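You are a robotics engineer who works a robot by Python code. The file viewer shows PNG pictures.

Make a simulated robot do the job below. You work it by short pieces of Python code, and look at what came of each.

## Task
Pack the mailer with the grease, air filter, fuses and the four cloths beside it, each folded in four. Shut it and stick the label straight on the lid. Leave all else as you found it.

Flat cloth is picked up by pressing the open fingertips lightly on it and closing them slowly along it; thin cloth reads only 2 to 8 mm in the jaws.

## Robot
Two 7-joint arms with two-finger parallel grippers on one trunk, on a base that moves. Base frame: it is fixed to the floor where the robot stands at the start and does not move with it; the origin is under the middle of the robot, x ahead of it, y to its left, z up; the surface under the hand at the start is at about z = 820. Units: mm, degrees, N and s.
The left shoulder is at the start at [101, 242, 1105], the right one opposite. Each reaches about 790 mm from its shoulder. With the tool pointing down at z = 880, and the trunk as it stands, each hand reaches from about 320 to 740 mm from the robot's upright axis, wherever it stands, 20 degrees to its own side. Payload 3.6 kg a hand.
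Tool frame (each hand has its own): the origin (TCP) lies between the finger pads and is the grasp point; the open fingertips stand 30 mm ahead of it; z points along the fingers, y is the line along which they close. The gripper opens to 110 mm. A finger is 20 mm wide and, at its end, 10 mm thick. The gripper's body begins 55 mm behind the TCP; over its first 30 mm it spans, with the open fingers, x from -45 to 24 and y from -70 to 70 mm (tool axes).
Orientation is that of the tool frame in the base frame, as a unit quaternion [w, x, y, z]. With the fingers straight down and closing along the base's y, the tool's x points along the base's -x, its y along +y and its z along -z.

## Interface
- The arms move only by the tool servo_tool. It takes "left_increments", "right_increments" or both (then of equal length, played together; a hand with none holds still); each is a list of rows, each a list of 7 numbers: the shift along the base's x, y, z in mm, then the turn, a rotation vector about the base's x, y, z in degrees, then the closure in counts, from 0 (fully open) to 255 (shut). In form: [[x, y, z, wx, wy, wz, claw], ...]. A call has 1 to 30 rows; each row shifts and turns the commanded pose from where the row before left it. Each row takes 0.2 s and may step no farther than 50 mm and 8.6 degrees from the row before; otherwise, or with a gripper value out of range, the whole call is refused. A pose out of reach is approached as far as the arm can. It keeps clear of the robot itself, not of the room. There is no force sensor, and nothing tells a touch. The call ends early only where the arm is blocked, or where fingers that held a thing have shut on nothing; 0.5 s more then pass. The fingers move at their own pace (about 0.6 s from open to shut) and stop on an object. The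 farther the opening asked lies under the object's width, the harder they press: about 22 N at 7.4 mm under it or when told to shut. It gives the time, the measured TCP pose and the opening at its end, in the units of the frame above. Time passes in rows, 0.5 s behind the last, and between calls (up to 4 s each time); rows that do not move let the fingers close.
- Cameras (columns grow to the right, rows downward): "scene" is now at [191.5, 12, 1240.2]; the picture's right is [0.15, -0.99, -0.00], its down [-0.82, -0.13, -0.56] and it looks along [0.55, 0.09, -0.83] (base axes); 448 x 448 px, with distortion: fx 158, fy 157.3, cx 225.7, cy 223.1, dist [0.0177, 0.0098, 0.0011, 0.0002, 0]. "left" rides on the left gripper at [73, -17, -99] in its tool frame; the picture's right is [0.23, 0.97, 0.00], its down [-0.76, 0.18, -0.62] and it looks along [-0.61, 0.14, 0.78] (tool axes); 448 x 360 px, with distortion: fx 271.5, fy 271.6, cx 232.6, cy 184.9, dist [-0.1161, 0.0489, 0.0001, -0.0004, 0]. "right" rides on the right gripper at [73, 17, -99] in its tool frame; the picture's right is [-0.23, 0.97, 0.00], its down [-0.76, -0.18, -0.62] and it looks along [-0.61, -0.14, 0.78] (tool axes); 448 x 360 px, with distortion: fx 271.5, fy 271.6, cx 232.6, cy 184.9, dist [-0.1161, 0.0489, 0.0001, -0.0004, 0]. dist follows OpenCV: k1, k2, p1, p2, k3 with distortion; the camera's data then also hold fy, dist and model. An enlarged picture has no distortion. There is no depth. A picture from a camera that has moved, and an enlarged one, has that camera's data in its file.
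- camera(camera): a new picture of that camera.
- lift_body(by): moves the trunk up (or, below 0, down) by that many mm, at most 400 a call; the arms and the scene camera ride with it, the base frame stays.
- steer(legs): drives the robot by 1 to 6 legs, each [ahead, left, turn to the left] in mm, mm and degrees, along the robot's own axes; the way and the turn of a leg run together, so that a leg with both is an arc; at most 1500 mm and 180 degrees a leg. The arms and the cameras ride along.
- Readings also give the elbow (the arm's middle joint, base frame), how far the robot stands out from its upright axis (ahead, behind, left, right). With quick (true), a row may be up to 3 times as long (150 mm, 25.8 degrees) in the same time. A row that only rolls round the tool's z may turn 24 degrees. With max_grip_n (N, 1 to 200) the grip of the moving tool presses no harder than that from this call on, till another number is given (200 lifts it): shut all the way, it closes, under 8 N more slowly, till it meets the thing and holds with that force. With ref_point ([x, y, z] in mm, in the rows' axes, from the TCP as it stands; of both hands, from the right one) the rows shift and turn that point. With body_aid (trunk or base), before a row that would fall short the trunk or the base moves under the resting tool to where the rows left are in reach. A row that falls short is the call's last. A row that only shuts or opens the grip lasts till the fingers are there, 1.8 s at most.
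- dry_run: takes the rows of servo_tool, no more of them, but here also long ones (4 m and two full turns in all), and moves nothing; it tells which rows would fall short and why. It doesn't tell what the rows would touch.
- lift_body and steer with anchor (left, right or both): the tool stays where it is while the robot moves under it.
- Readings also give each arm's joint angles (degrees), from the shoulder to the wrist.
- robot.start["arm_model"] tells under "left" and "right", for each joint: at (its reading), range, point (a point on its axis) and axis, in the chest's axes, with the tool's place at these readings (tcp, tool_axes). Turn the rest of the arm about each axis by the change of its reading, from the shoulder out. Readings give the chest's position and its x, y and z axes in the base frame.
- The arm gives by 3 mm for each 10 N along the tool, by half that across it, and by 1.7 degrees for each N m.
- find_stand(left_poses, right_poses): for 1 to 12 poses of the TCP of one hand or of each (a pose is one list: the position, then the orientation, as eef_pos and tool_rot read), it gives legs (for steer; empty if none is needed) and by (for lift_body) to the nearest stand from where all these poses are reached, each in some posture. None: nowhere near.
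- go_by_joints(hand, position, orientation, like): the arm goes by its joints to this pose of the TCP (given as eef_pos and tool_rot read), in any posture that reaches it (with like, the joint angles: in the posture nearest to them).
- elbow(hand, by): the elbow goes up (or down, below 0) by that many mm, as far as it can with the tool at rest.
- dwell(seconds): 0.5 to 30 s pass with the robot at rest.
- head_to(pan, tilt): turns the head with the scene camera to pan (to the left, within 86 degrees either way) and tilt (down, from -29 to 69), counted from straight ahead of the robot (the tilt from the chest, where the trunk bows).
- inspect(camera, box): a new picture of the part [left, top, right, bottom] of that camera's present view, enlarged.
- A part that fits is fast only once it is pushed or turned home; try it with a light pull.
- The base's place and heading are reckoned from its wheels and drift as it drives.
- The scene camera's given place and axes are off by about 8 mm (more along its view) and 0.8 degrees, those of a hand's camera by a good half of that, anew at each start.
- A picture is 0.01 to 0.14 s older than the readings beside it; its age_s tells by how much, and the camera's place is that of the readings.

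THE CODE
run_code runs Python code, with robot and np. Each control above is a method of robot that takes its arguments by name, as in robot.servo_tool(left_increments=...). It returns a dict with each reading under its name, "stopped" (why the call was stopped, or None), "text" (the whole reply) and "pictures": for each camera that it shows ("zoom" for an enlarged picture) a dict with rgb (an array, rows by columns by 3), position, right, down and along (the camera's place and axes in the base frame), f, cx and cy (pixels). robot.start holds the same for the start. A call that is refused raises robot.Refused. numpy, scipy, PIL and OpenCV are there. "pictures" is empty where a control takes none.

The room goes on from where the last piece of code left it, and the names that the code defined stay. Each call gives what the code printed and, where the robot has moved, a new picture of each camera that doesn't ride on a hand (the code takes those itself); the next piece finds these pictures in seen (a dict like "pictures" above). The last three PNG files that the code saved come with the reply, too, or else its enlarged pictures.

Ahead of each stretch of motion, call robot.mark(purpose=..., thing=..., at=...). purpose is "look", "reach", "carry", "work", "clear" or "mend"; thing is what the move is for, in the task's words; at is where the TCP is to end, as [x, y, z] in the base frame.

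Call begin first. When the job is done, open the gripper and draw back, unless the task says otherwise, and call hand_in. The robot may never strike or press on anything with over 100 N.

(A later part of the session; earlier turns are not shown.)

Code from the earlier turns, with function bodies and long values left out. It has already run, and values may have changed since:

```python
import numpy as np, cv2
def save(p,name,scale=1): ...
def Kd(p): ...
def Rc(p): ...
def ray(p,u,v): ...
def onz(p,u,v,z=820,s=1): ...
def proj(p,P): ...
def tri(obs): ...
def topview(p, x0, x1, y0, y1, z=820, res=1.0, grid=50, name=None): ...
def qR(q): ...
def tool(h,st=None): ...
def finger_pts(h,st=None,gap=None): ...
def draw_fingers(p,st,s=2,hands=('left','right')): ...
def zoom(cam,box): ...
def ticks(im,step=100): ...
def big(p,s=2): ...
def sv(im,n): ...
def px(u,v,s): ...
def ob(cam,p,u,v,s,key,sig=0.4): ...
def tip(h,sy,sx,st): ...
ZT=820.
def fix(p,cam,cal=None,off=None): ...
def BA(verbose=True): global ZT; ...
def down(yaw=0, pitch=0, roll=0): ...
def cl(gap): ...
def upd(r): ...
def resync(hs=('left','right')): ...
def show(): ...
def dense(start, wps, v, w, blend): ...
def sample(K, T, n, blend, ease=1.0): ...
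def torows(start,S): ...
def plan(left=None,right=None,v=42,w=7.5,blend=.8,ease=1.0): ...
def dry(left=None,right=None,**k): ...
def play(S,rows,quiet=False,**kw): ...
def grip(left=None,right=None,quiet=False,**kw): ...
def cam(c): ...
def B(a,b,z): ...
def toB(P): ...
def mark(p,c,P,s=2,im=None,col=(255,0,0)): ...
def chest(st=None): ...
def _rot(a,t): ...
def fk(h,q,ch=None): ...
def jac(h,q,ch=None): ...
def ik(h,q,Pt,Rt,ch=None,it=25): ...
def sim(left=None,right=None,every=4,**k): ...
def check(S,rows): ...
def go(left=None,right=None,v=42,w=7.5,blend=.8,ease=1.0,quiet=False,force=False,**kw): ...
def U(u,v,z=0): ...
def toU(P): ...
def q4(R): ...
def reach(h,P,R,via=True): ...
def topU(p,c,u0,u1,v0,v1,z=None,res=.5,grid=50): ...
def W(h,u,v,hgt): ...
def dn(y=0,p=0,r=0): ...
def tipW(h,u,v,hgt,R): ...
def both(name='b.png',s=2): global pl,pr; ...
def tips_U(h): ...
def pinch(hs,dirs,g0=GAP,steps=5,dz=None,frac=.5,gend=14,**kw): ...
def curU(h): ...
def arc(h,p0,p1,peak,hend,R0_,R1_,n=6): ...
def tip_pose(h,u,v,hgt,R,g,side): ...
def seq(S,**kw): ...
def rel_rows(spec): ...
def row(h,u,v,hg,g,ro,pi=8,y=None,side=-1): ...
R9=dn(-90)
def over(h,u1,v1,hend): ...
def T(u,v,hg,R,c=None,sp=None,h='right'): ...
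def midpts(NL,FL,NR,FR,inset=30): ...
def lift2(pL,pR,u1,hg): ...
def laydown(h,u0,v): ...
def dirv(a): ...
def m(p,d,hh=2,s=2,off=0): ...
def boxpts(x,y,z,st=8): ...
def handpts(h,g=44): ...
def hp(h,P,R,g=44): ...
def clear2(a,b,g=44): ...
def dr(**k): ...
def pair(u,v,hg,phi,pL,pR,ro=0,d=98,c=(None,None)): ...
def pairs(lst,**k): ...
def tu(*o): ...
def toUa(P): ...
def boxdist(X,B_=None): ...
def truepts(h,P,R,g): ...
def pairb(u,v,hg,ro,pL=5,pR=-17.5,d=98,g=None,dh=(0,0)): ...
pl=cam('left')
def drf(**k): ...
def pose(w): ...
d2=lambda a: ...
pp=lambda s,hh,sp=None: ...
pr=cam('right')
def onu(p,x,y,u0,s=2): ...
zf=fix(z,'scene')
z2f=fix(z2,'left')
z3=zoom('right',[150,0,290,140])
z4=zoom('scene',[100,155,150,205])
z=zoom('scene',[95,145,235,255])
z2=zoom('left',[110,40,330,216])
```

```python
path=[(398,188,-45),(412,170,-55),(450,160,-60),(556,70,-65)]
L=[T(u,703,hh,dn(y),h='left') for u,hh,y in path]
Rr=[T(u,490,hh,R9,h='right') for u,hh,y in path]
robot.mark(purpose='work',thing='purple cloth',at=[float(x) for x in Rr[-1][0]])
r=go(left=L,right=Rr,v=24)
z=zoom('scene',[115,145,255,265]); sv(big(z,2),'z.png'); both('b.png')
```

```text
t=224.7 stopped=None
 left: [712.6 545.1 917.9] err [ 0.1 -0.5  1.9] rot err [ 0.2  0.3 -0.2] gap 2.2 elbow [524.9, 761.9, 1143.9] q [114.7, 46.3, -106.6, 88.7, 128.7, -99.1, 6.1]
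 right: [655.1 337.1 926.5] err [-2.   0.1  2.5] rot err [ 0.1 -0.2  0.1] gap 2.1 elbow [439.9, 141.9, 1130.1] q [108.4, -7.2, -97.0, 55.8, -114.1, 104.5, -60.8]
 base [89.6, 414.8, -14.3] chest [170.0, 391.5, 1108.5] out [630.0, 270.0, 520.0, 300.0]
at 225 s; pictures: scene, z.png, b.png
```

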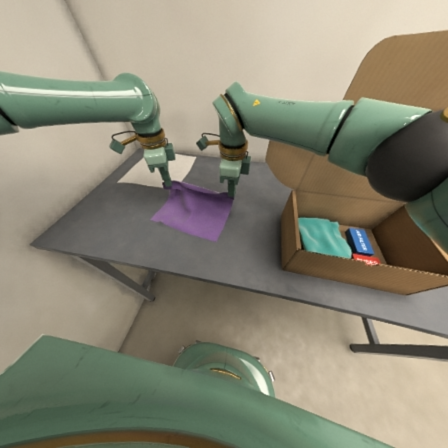

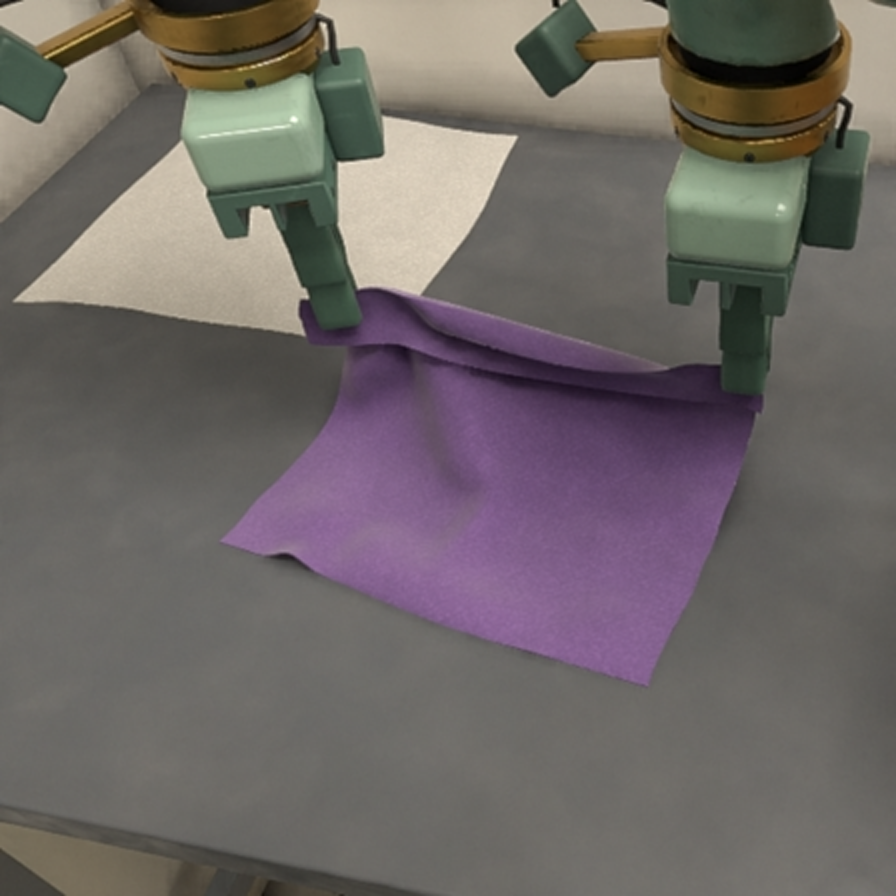

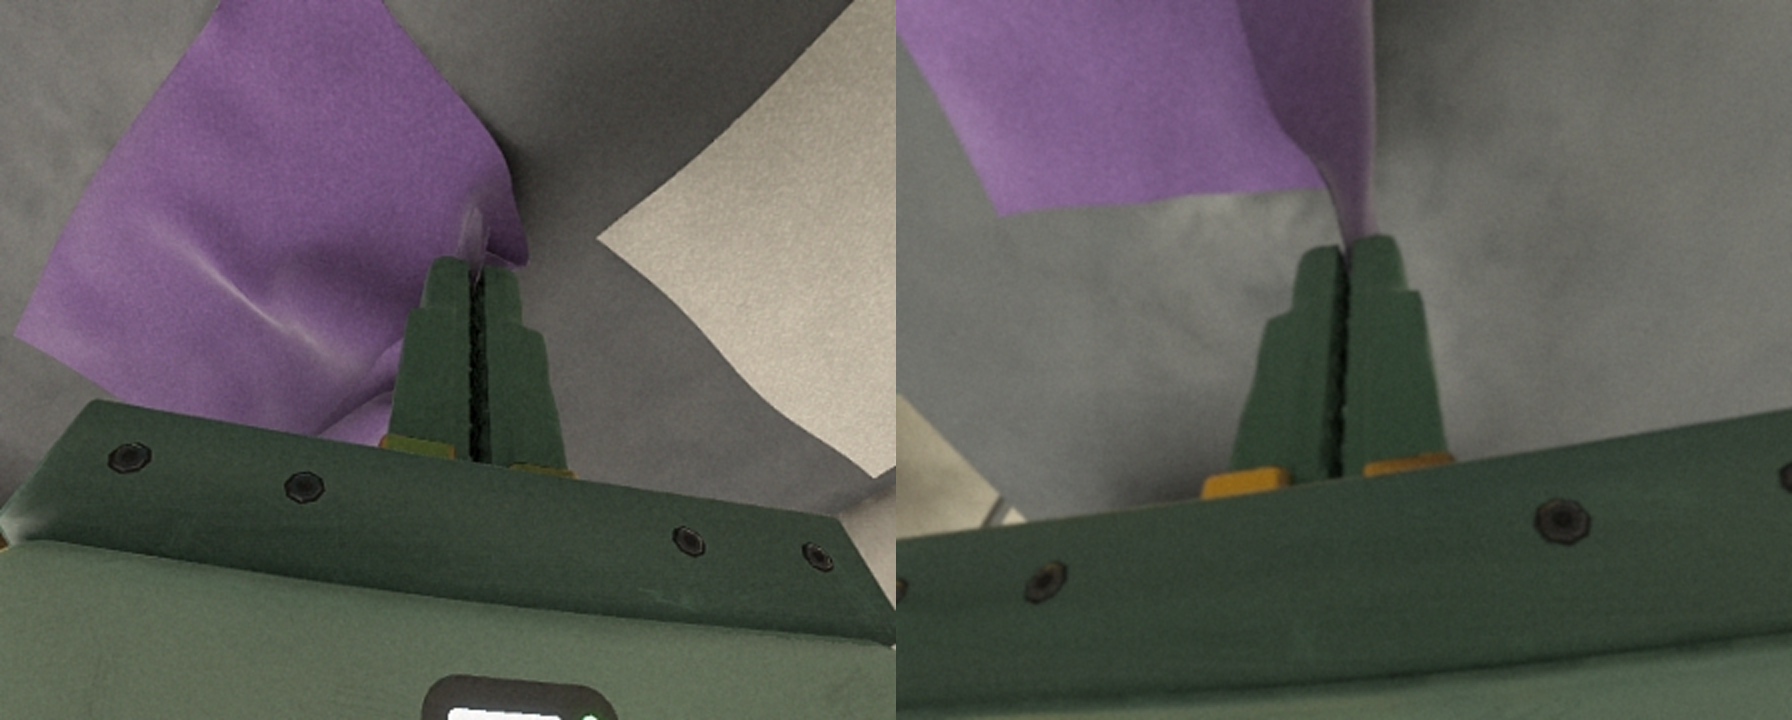

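```python
zf=fix(z,'scene'); prf=fix(pr,'right'); plf=fix(pl,'left')
m(zf,dict(NL=(221,541),N2=(330,578),N3=(480,638),NR=(648,686),L2=(290,470),R2=(715,540)))
m(prf,dict(NR=(1002,215),R2=(1200,195),R3=(1325,188),N3=(898,35)),off=896)
m(plf,dict(NR=(15,336),N3=(110,160),N2=(215,2),L2=(385,2),L3=(490,135)))
for nm,(x,y) in dict(tailR=(762,412),tailM=(540,381),tailL=(312,343),ridgeM=(530,328),ridgeR=(720,364),ridgeL=(372,288)).items(): print(nm,onu(zf,x,y,545),onu(zf,x,y,556))
z4=zoom('scene',[155,178,245,218]); sv(big(z4,3),'z4.png')
```

```text
NL [455. 744.]; N2 [445. 679.]; N3 [427. 593.]; NR [418. 507.]; L2 [509. 731.]; R2 [509. 495.]; 
NR [416. 508.]; R2 [496. 497.]; R3 [541. 489.]; N3 [420. 569.]; 
NR [420. 518.]; N3 [435. 634.]; N2 [448. 707.]; L2 [493. 740.]; L3 [546. 728.]; 
tailR [545. 479.  62.] [556. 481.  52.]
tailM [545. 593.  61.] [556. 598.  50.]
tailL [545. 715.  64.] [556. 724.  53.]
ridgeM [545. 593.  94.] [556. 598.  85.]
ridgeR [545. 500.  89.] [556. 503.  79.]
ridgeL [545. 671. 105.] [556. 678.  96.]
at 225 s; pictures: z4.png
```

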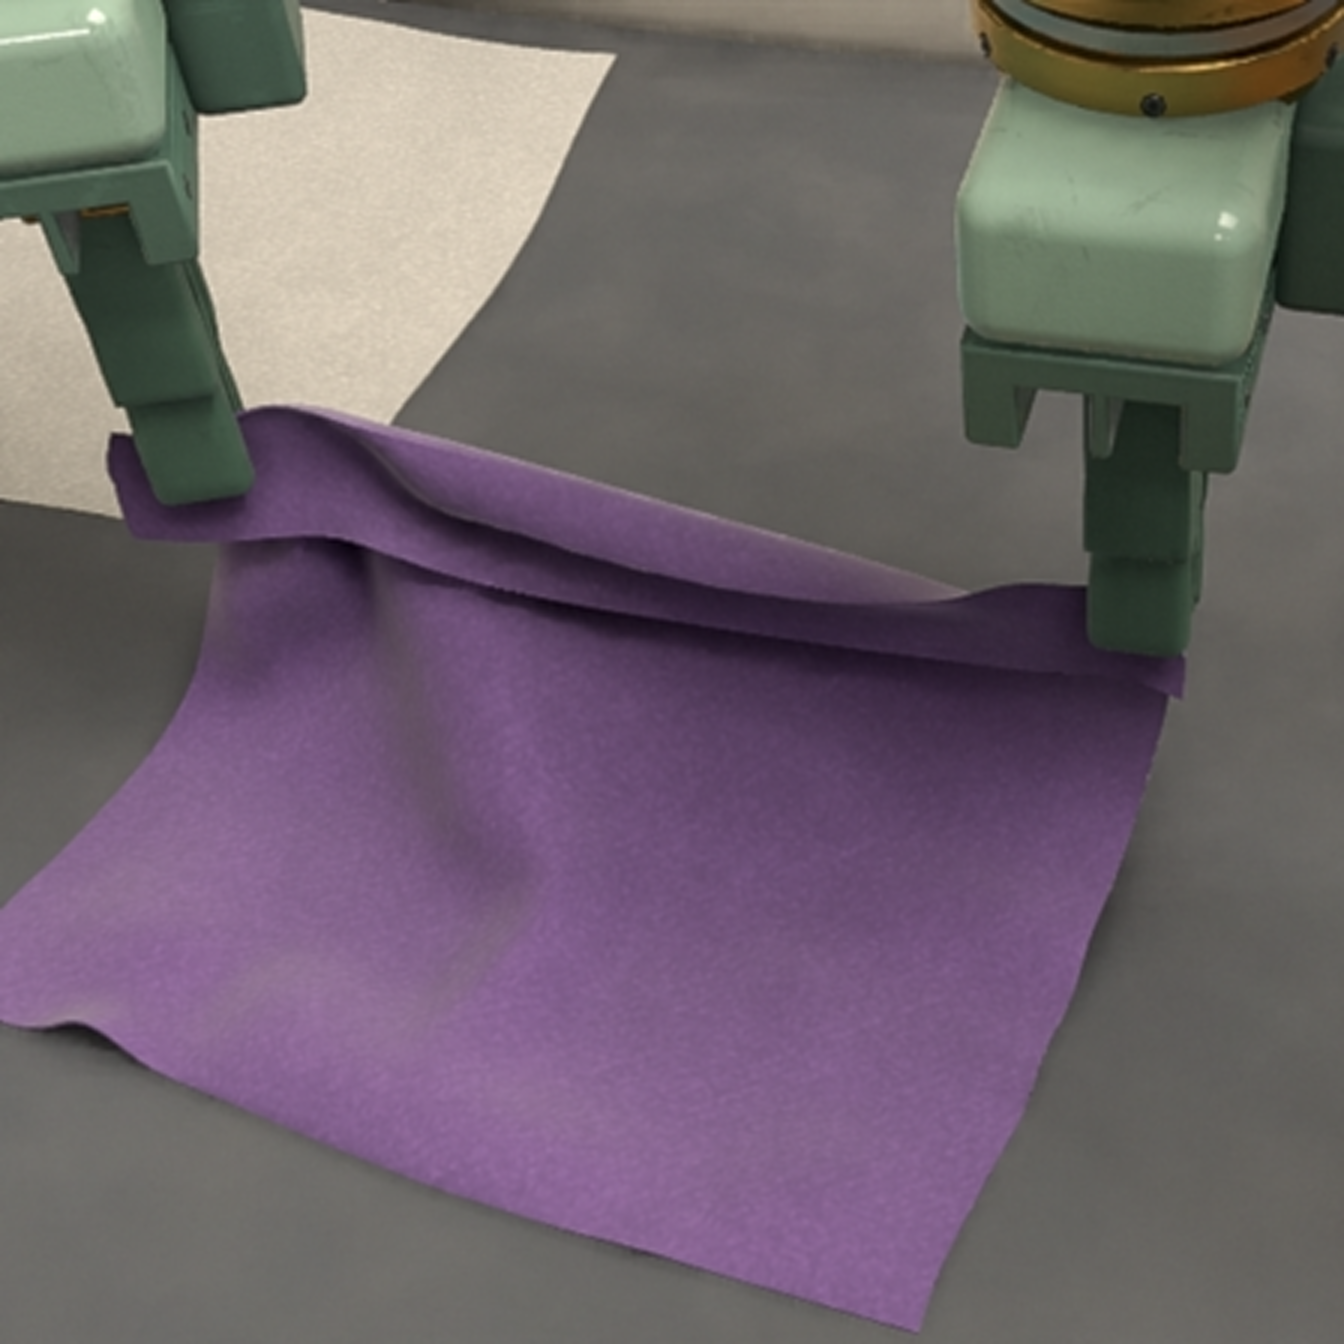

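```python
Rr=[T(u,v,hh,dn(y),h='right') for u,v,hh,y in [(554,491,60,-95),(523,498,56,-99),(485,506,42,-99),(457,511,21,-99),(460,510,9,-99),(463,510,0.5,-99)]]
L=[T(u,v,hh,dn(y),h='left') for u,v,hh,y in [(580,702,56,-72),(556,707,54,-82),(518,715,42,-93),(490,720,21,-99),(493,719,9,-99),(496,719,-0.7,-99)]]
robot.mark(purpose='work',thing='purple cloth',at=[float(x) for x in Rr[-1][0]])
r=go(left=L,right=Rr,v=18,blend=.6)
z=zoom('scene',[125,150,255,260]); sv(big(z,2),'z.png'); both('b.png')
```

```text
t=227.2 stopped=None
 left: [657.6 576.  847.8] err [-0.7  0.2  2.5] rot err [0.2 0.1 0. ] gap 2.2 elbow [498.0, 809.0, 1097.9] q [102.7, 56.7, -101.9, 103.5, 115.1, -93.9, -23.4]
 right: [570.4 378.8 856.9] err [-1.4 -0.4  2.4] rot err [-0.1  0.1  0.1] gap 2.1 elbow [438.1, 124.0, 1082.2] q [99.2, -3.8, -96.3, 78.8, -123.6, 100.4, -29.4]
 base [89.6, 414.8, -14.3] chest [168.9, 391.6, 1109.6] out [570.0, 270.0, 560.0, 300.0]
at 227 s; pictures: scene, z.png, b.png
```

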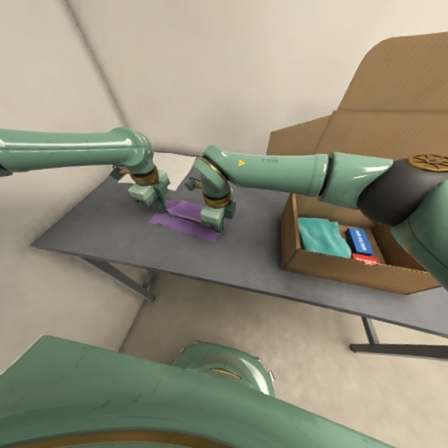

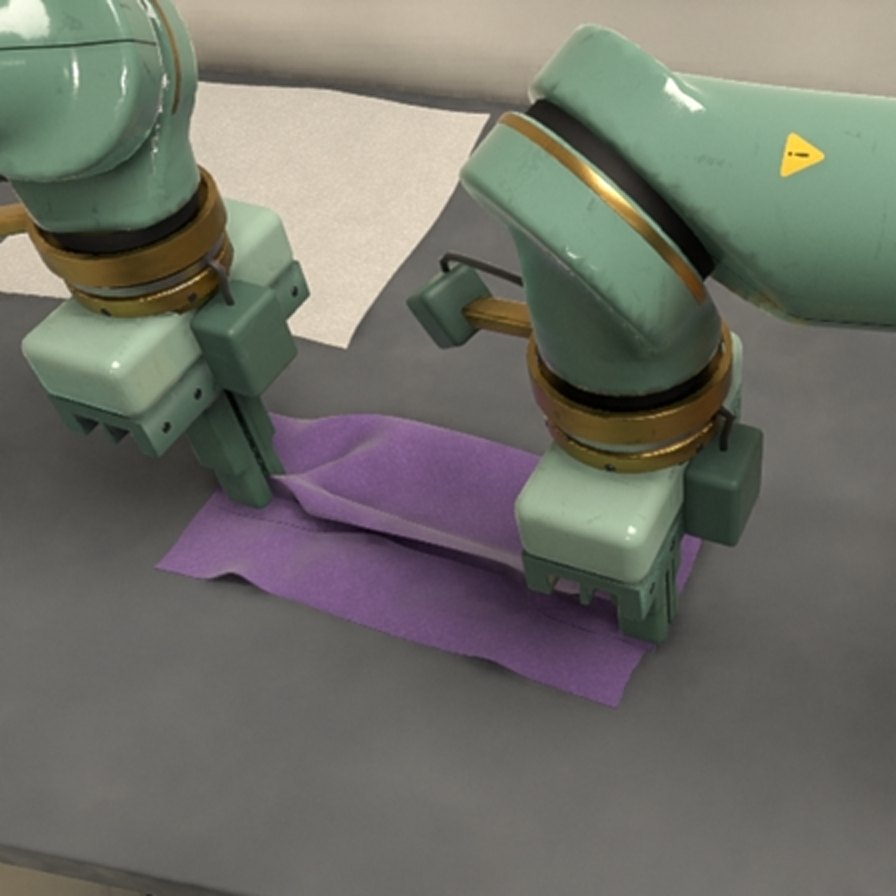

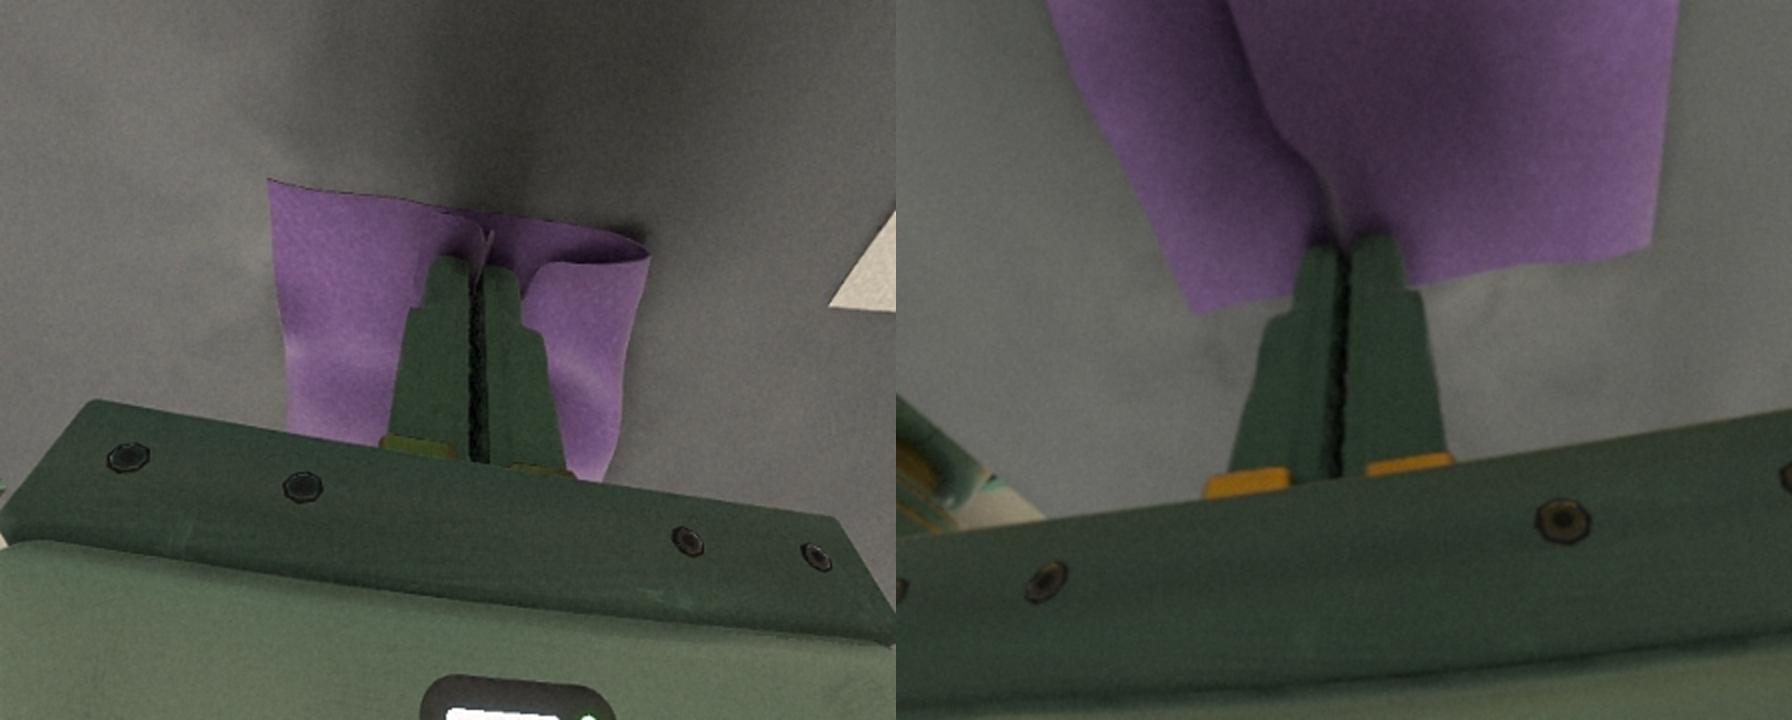

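```python
zf=fix(z,'scene'); m(zf,dict(NL=(157,568),NM=(400,638),NR=(616,706),tL=(222,508),tM=(400,556),tR=(655,648)))
robot.mark(purpose='clear',thing='purple cloth',at=[float(x) for x in W('right',440,512,50)])
S={'left':[],'right':[]}
for gl,gr,ro in [(14,14,0),(25,23,-.5),(36,31,-1),(46,39,-1.2),(56,46,-1.2),(56,46,-1.2)]:
    S['left'].append(row('left',497,719,-1.8,gl,ro,0,y=-99,side=1))
    S['right'].append(row('right',464,510,-0.3,gr,ro,0,y=-99,side=1))
for hh in (8,30,55):
    S['left'].append(row('left',497,719,hh,56,0,0,y=-99,side=1))
    S['right'].append(row('right',464,510,hh,46,0,0,y=-99,side=1))
r=seq(S)
z=zoom('scene',[125,150,255,260]); sv(big(z,2),'z.png'); both('b.png'); sv(topU(z,'scene',340,620,440,800,res=0.5),'t.png')
```

```text
NL [443. 745.]; NM [429. 617.]; NR [415. 513.]; tL [484. 732.]; tM [474. 635.]; tR [448. 503.]; 
t=229.6 stopped=None
 left: [633.1 587.5 902.5] err [-0.4  0.9  1.5] rot err [-0.1  0.2 -0.1] gap 56.2 elbow [479.9, 831.9, 1123.9] q [112.2, 62.0, -103.3, 111.7, 123.2, -100.4, -18.6]
 right: [550.6 386.7 910.7] err [-1.1 -1.3  1.7] rot err [0.  0.  0.1] gap 45.8 elbow [439.0, 119.0, 1112.2] q [104.9, -3.0, -92.5, 84.9, -121.6, 106.1, -27.2]
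 base [89.6, 414.8, -14.3] chest [170.3, 391.5, 1108.0] out [540.0, 270.0, 570.0, 300.0]
at 230 s; pictures: scene, z.png, b.png, t.png
```

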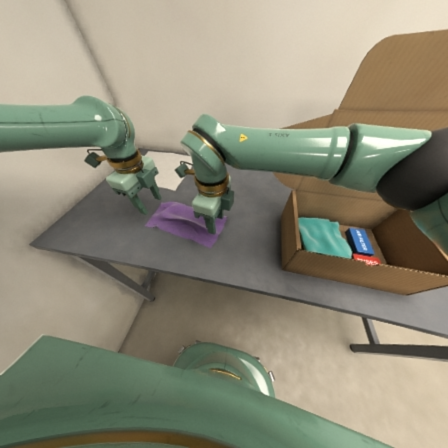

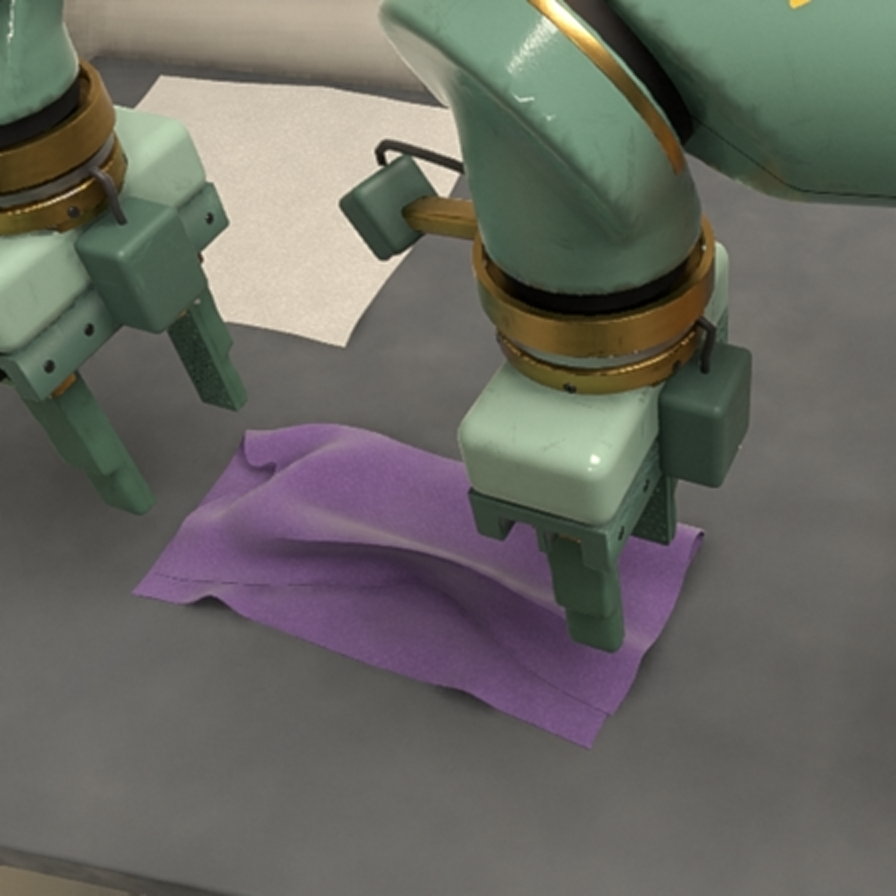

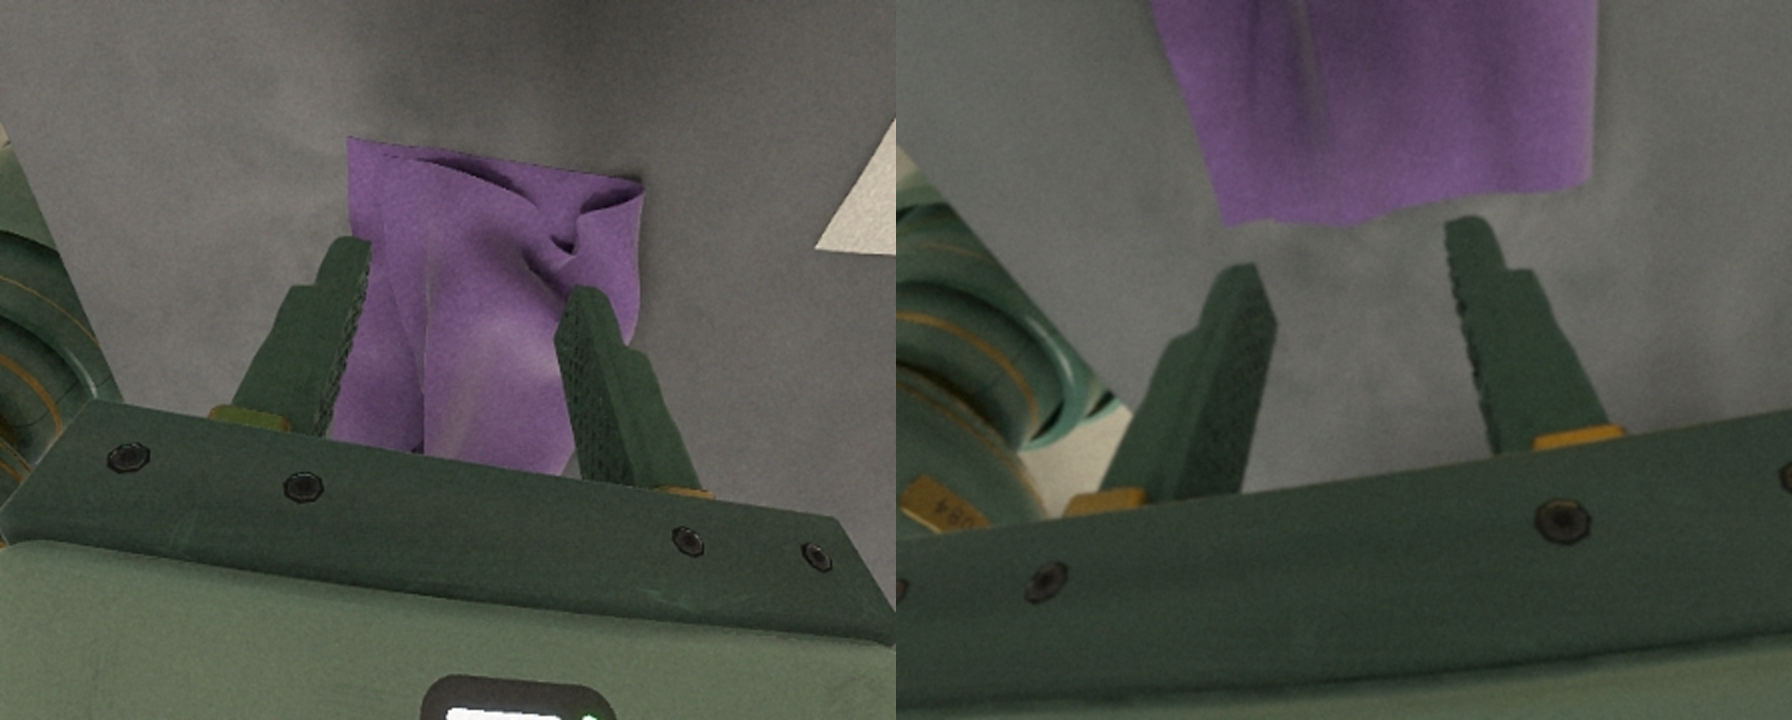

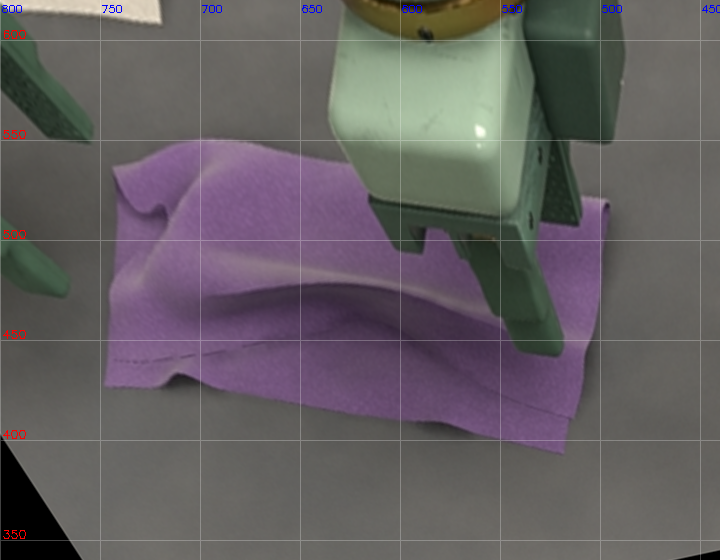

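```python
z2=zoom('scene',[145,190,215,250]); sv(big(z2,2),'z2.png')
z3=zoom('left',[160,60,330,240]); sv(big(z3,2),'z3.png')
z4=zoom('right',[110,0,360,130]); sv(big(z4,2),'z4.png')
```

```text
at 230 s; pictures: z2.png, z3.png, z4.png
```

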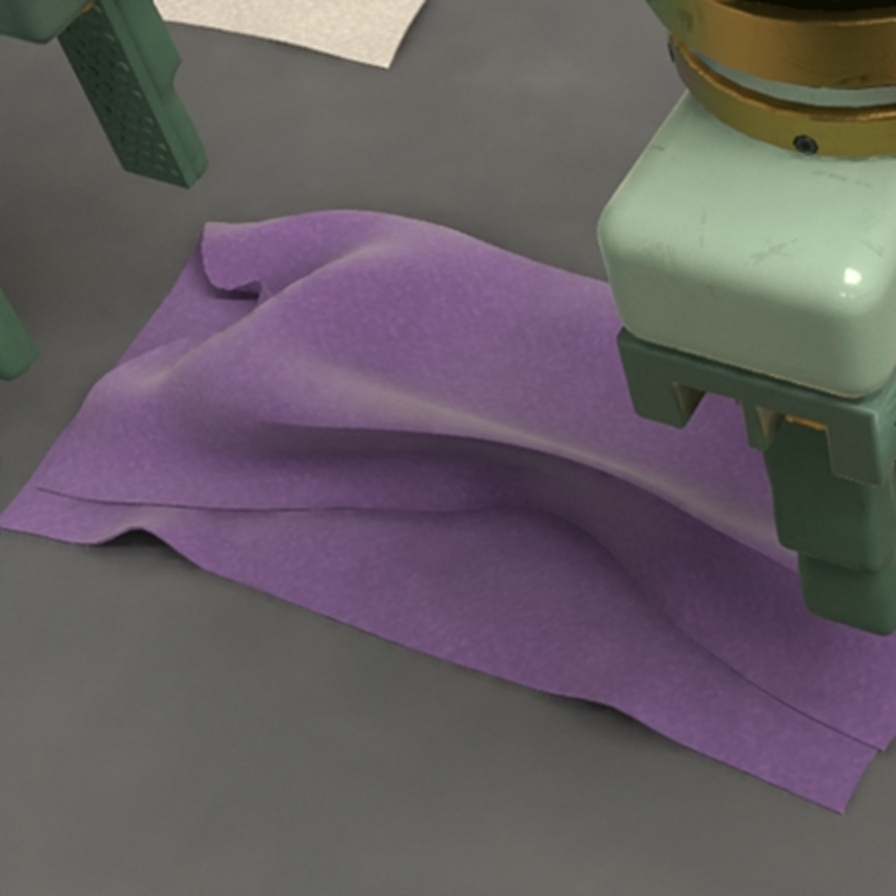

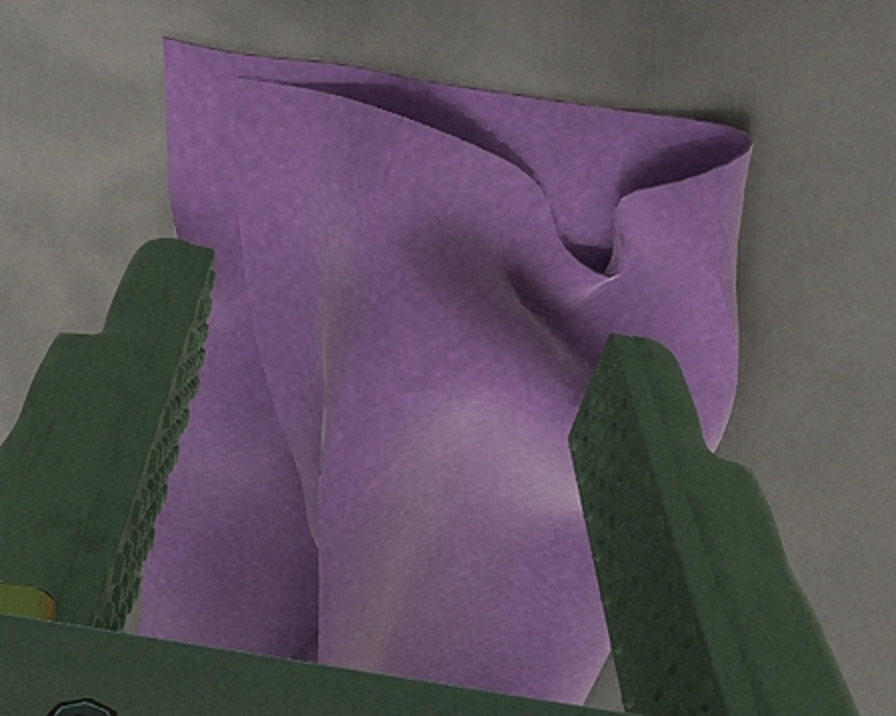

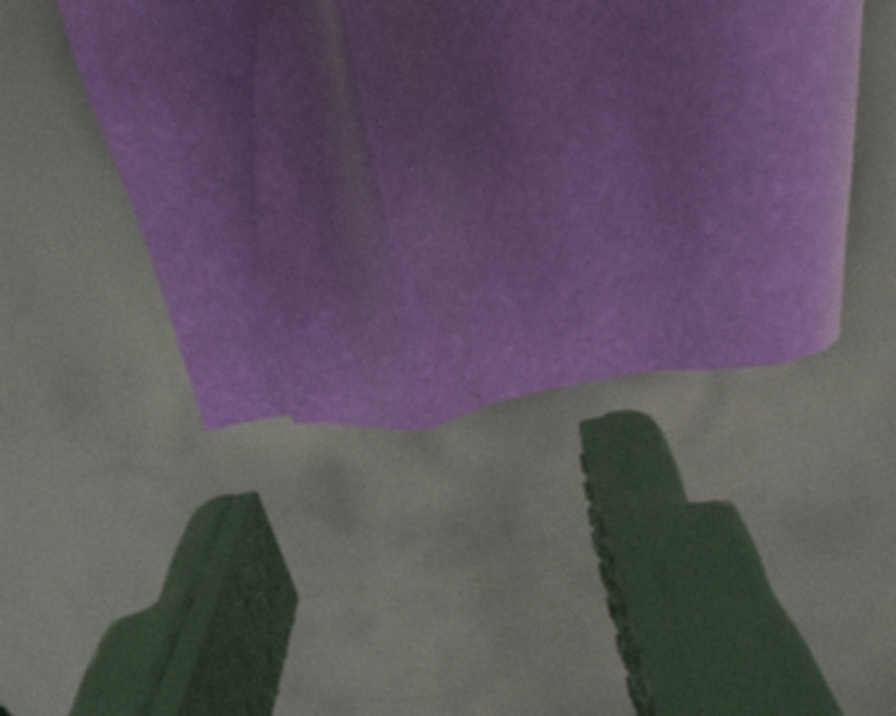

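```python
for h in ('left','right'): print(h,[ [round(x) for x in j['range']] for j in robot.start['arm_model'][h]['joints']] if 'joints' in robot.start['arm_model'][h] else robot.start['arm_model'][h].keys())
zf=fix(z2,'scene'); z3f=fix(z3,'left'); z4f=fix(z4,'right')
m(zf,dict(c1=(470,236),c2=(540,262),c3=(606,282)),hh=8); m(zf,dict(c1=(470,236),c2=(540,262),c3=(606,282)),hh=16)
m(z3f,dict(c0=(750,142),c1=(740,380),c2=(715,450),c3=(610,655),c4=(586,704)),hh=6)
m(z3f,dict(NL=(163,37),n2=(175,230),n3=(140,630)),hh=1)
m(z4f,dict(cR=(838,340),c2=(863,5),NR=(207,429),n2=(60,5)),hh=3)
for pl_,pr_,ur,ul in [(24,-6,425,513),(28,-3,423,513),(30,0,420,513),(22,-8,426,513)]:
    Lw=[T(520,700,50,dn(-135,8),cl(44),h='left'),T(530,645,40,dn(-172,pl_-4),cl(44),h='left'),T(ul,620,14,dn(-186.5,pl_),cl(44),h='left'),T(ul,620,1,dn(-186.5,pl_),cl(44),h='left')]
    Rw=[T(420,535,55,dn(-125,-3),cl(44),h='right'),T(410,595,40,dn(-168,pr_),cl(44),h='right'),T(ur,630,14,dn(-186.5,pr_),cl(44),h='right'),T(ur,630,-1,dn(-186.5,pr_),cl(44),h='right')]
    print(pl_,pr_,ur,[round(float(clear2(a,b)),1) for a,b in zip(Lw,Rw)],dr(left=Lw,right=Rw))
```

```text
left dict_keys(['at', 'range', 'point', 'axis', 'slides', 'tcp', 'tool_axes'])
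right dict_keys(['at', 'range', 'point', 'axis', 'slides', 'tcp', 'tool_axes'])
c1 [542. 665.]; c2 [536. 643.]; c3 [533. 622.]; 
c1 [534. 660.]; c2 [529. 638.]; c3 [526. 619.]; 
c0 [529. 742.]; c1 [540. 693.]; c2 [540. 675.]; c3 [530. 610.]; c4 [527. 591.]; 
NL [426. 751.]; n2 [425. 716.]; n3 [410. 605.]; 
cR [513. 491.]; c2 [523. 542.]; NR [393. 519.]; n2 [407. 588.]; 
24 -6 425 [75.4, 44.0, 16.6, 15.8] right hand would fall short: row 13 (row 13: joint 2 at its end (1 is at the shoulder); short by 14.0 mm and 4.0 degrees; no clear posture reaches the last pose from here; it does with the base 71.0 mm ahead and 71.0 to the left; 
28 -3 423 [75.4, 43.7, 18.9, 17.8] right hand would fall short: row 13 (row 13: joint 2 at its end (1 is at the shoulder); short by 16.0 mm and 6.0 degrees; no clear posture reaches the last pose from here; it does with the base 71.0 mm ahead and 71.0 to the left; 
30 0 420 [75.4, 39.6, 17.5, 16.8] right hand would fall short: row 13 (row 13: joint 2 at its end (1 is at the shoulder); short by 17.0 mm and 6.0 degrees; no clear posture reaches the last pose from here; it does with the base 71.0 mm ahead and 71.0 to the left; 
22 -8 426 [75.4, 45.4, 17.1, 16.1] right hand would fall short: row 13 (row 13: joint 2 at its end (1 is at the shoulder); short by 14.0 mm and 5.0 degrees; no clear posture reaches the last pose from here; it does with the base 71.0 mm ahead and 71.0 to the left;
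at 230 s; pictures: scene
```

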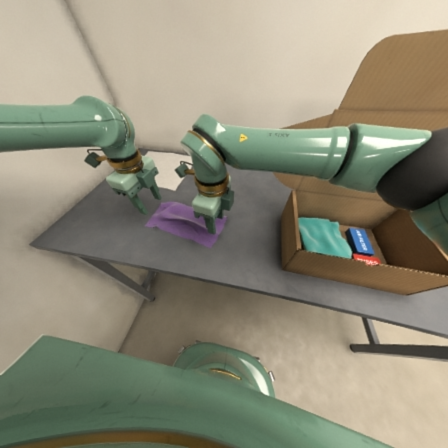

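```python
R99=dn(-99)
robot.mark(purpose='work',thing='purple cloth',at=[float(x) for x in W('right',456,483,0)])
Rr=[T(455,527,22,R99,cl(76)),T(456,528,-1.8,R99,cl(76),10),T(456,528,-1.8,R99,cl(76),10),T(456,482,-1.8,R99,cl(76),14),T(456,482,-1.8,R99,cl(76),10),T(455,483,18,R99,cl(76),14),T(440,492,50,dn(-108,-1),cl(60),24)]
r=go(right=Rr,v=22,blend=.25)
z=zoom('scene',[125,150,255,260]); both('b.png'); sv(topU(z,'scene',340,620,400,760,res=0.5),'t.png')
```

```text
t=232.5 stopped=None
 left: [632.9 587.4 902.4] err [-0.6  0.8  1.4] rot err [-0.1  0.2 -0.1] gap 56.2 elbow [480.2, 830.9, 1125.3] q [112.0, 61.9, -103.3, 111.6, 123.0, -100.3, -18.6]
 right: [543.2 365.9 906.4] err [-1.6 -1.1  2.4] rot err [-0.   0.2 -0. ] gap 60.0 elbow [435.0, 94.0, 1103.8] q [103.0, 1.7, -91.4, 90.5, -124.0, 106.3, -17.2]
 base [89.6, 414.8, -14.3] chest [169.7, 391.3, 1109.0] out [540.0, 270.0, 570.0, 300.0]
at 232 s; pictures: scene, b.png, t.png
```

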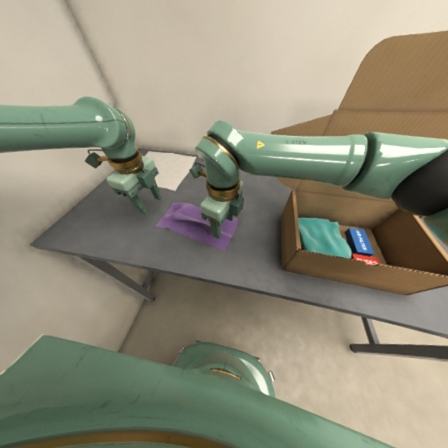

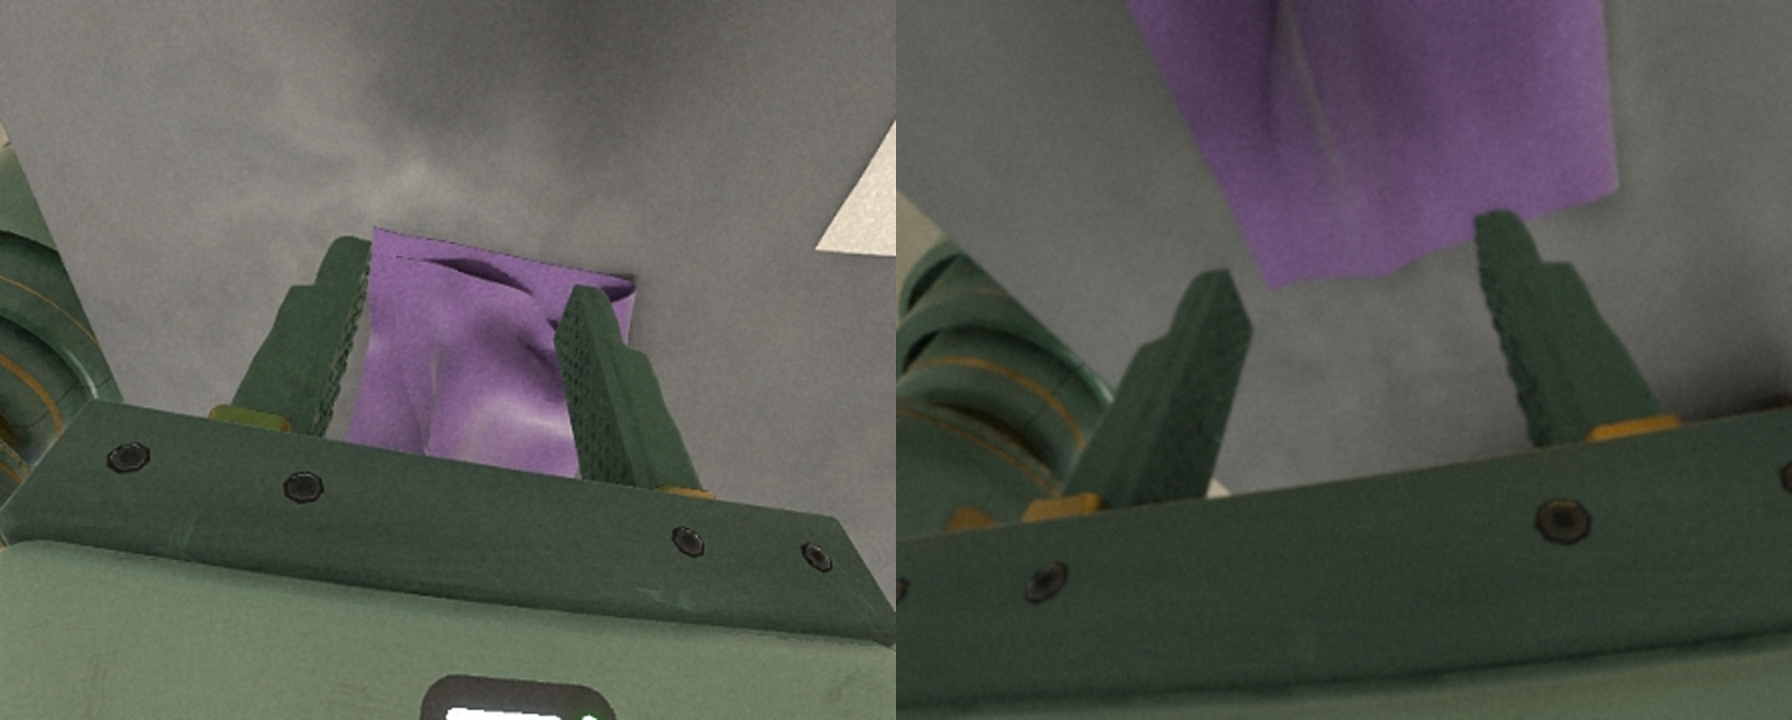

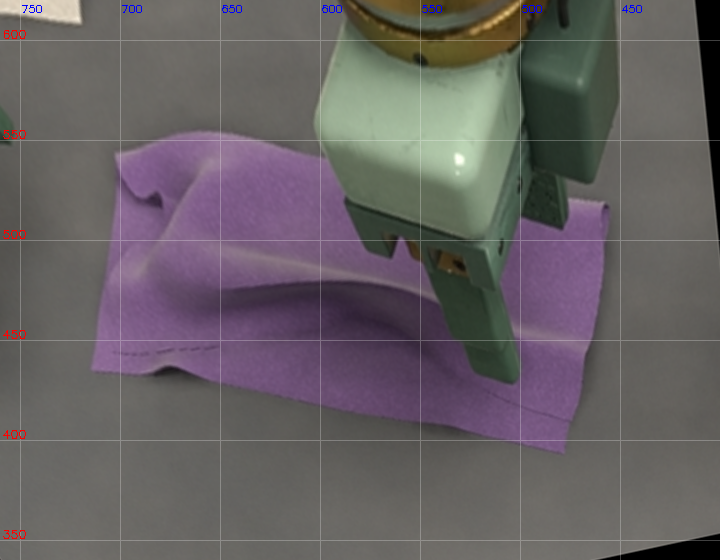

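```python
RLp=dn(-188,22); RRp=dn(-188,-6)
Lw=[T(520,680,55,dn(-135,8),cl(44),h='left'),T(530,615,45,dn(-172,19),cl(44),h='left'),T(512,581.5,24,RLp,cl(44),h='left')]
Rw=[T(420,515,52,dn(-135,-3),cl(44),h='right'),T(410,565,42,dn(-171,-6),cl(44),h='right'),T(425,594,22,RRp,cl(44),h='right')]
S_,rows_=plan(Lw,Rw,30,7.5,.8,1.0); mc=min(clear2(a,b) for a,b in zip(S_['left'],S_['right'])); print(mc); assert mc>6
print(dr(left=Lw+[T(512,581.5,0,RLp,cl(44),h='left')],right=Rw+[T(425,594,-1,RRp,cl(44))]))
robot.mark(purpose='reach',thing='purple cloth',at=[float(x) for x in Lw[-1][0]])
r=go(left=Lw,right=Rw,v=30)
both('b.png')
```

```text
11.048317124514714
every row is in reach
t=235.7 stopped=None
 left: [650.5 435.1 869. ] err [0.  0.8 1.2] rot err [-0.2 -0.2 -0.2] gap 43.0 elbow [558.9, 649.9, 1075.8] q [97.9, 25.2, -92.3, 73.5, 145.3, -125.7, -94.4]
 right: [550.8 469.7 877.2] err [-1.9 -1.4  1.4] rot err [0.1 0.1 0. ] gap 44.4 elbow [434.0, 203.9, 1064.1] q [94.8, -18.5, -88.5, 72.2, -141.4, 112.5, 61.1]
 base [89.6, 414.8, -14.3] chest [169.9, 391.4, 1108.7] out [670.0, 270.0, 420.0, 310.0]
at 236 s; pictures: scene, b.png
```

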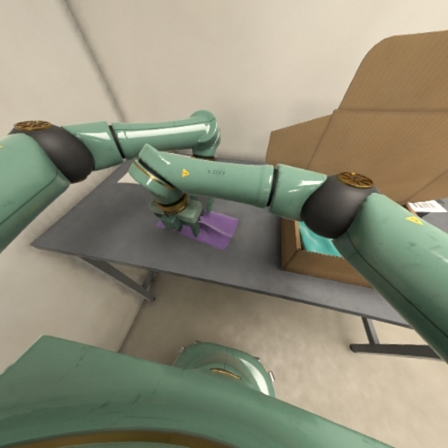

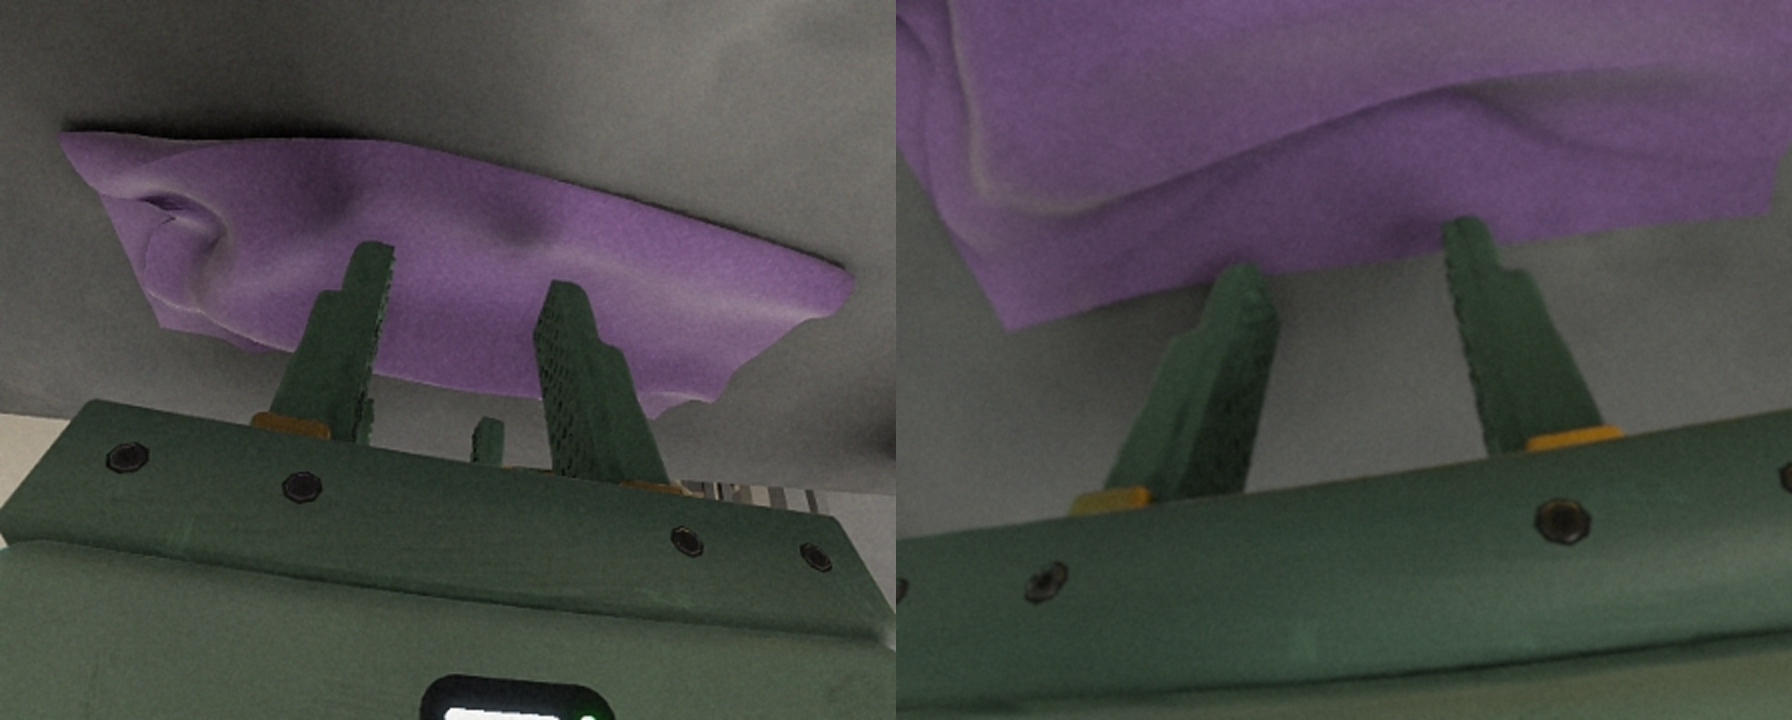

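```python
plf=fix(pl,'left'); prf=fix(pr,'right')
m(plf,dict(cL=(62,132),c1=(380,141),c2=(480,163),c3=(570,184),cR=(852,275)),hh=4)
m(prf,dict(NL=(1008,329),n1=(1200,285),n2=(1400,256),NR=(1768,213),te=(1460,92)),hh=1,off=896)
```

```text
cL [538. 699.]; c1 [544. 610.]; c2 [540. 584.]; c3 [537. 559.]; cR [517. 464.]; 
NL [436. 715.]; n1 [427. 644.]; n2 [415. 584.]; NR [394. 481.]; te [452. 556.];
at 236 s; pictures: none, as the robot has not moved
```

```python
RLp=dn(-188,18.5)
a=T(518,581,-1.0,RLp,cl(44),10,h='left'); b=T(428,594,-1.8,RRp,cl(44),10,h='right'); print(clear2(a,b))
robot.mark(purpose='work',thing='purple cloth',at=[float(x) for x in a[0]])
r=go(left=[T(518,581,14,RLp,cl(44),h='left'),a],right=[T(428,594,12,RRp,cl(44)),b],v=12,blend=.4)
both('b0.png')
r=pinch(['left','right'],{'left':dirv(0),'right':dirv(0)},frac=0)
both('b.png')
```

```text
8.078674199371898
t=236.8 stopped=None
 left: [654.6 433.3 847. ] err [0.  0.3 3.6] rot err [ 0.2 -0.1 -0.2] gap 43.2 elbow [558.0, 654.0, 1064.0] q [95.5, 25.7, -91.9, 74.7, 137.7, -120.1, -97.4]
 right: [553.2 469.9 855.4] err [-2.4 -0.5  3.4] rot err [0.1 0.  0.1] gap 44.4 elbow [433.1, 205.9, 1059.1] q [94.2, -18.8, -92.0, 70.5, -138.5, 107.7, 63.1]
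 base [89.6, 414.8, -14.3] chest [169.7, 391.3, 1108.3] out [670.0, 270.0, 420.0, 310.0]
t=244.2 stopped=None
 left: [654.7 432.9 846.9] err [ 0.1 -0.1  3.5] rot err [-0.2  0.1 -0.1] gap 5.0 elbow [558.0, 654.0, 1063.0] q [95.4, 25.8, -91.6, 74.6, 137.8, -120.0, -97.8]
 right: [553.5 469.8 855.4] err [-2.1 -0.6  3.4] rot err [0. 0. 0.] gap 3.4 elbow [433.2, 207.0, 1059.0] q [94.3, -18.9, -92.1, 70.4, -138.5, 107.7, 63.1]
 base [89.6, 414.8, -14.3] chest [169.5, 391.3, 1108.2] out [670.0, 270.0, 420.0, 310.0]
at 244 s; pictures: scene, b0.png, b.png
```

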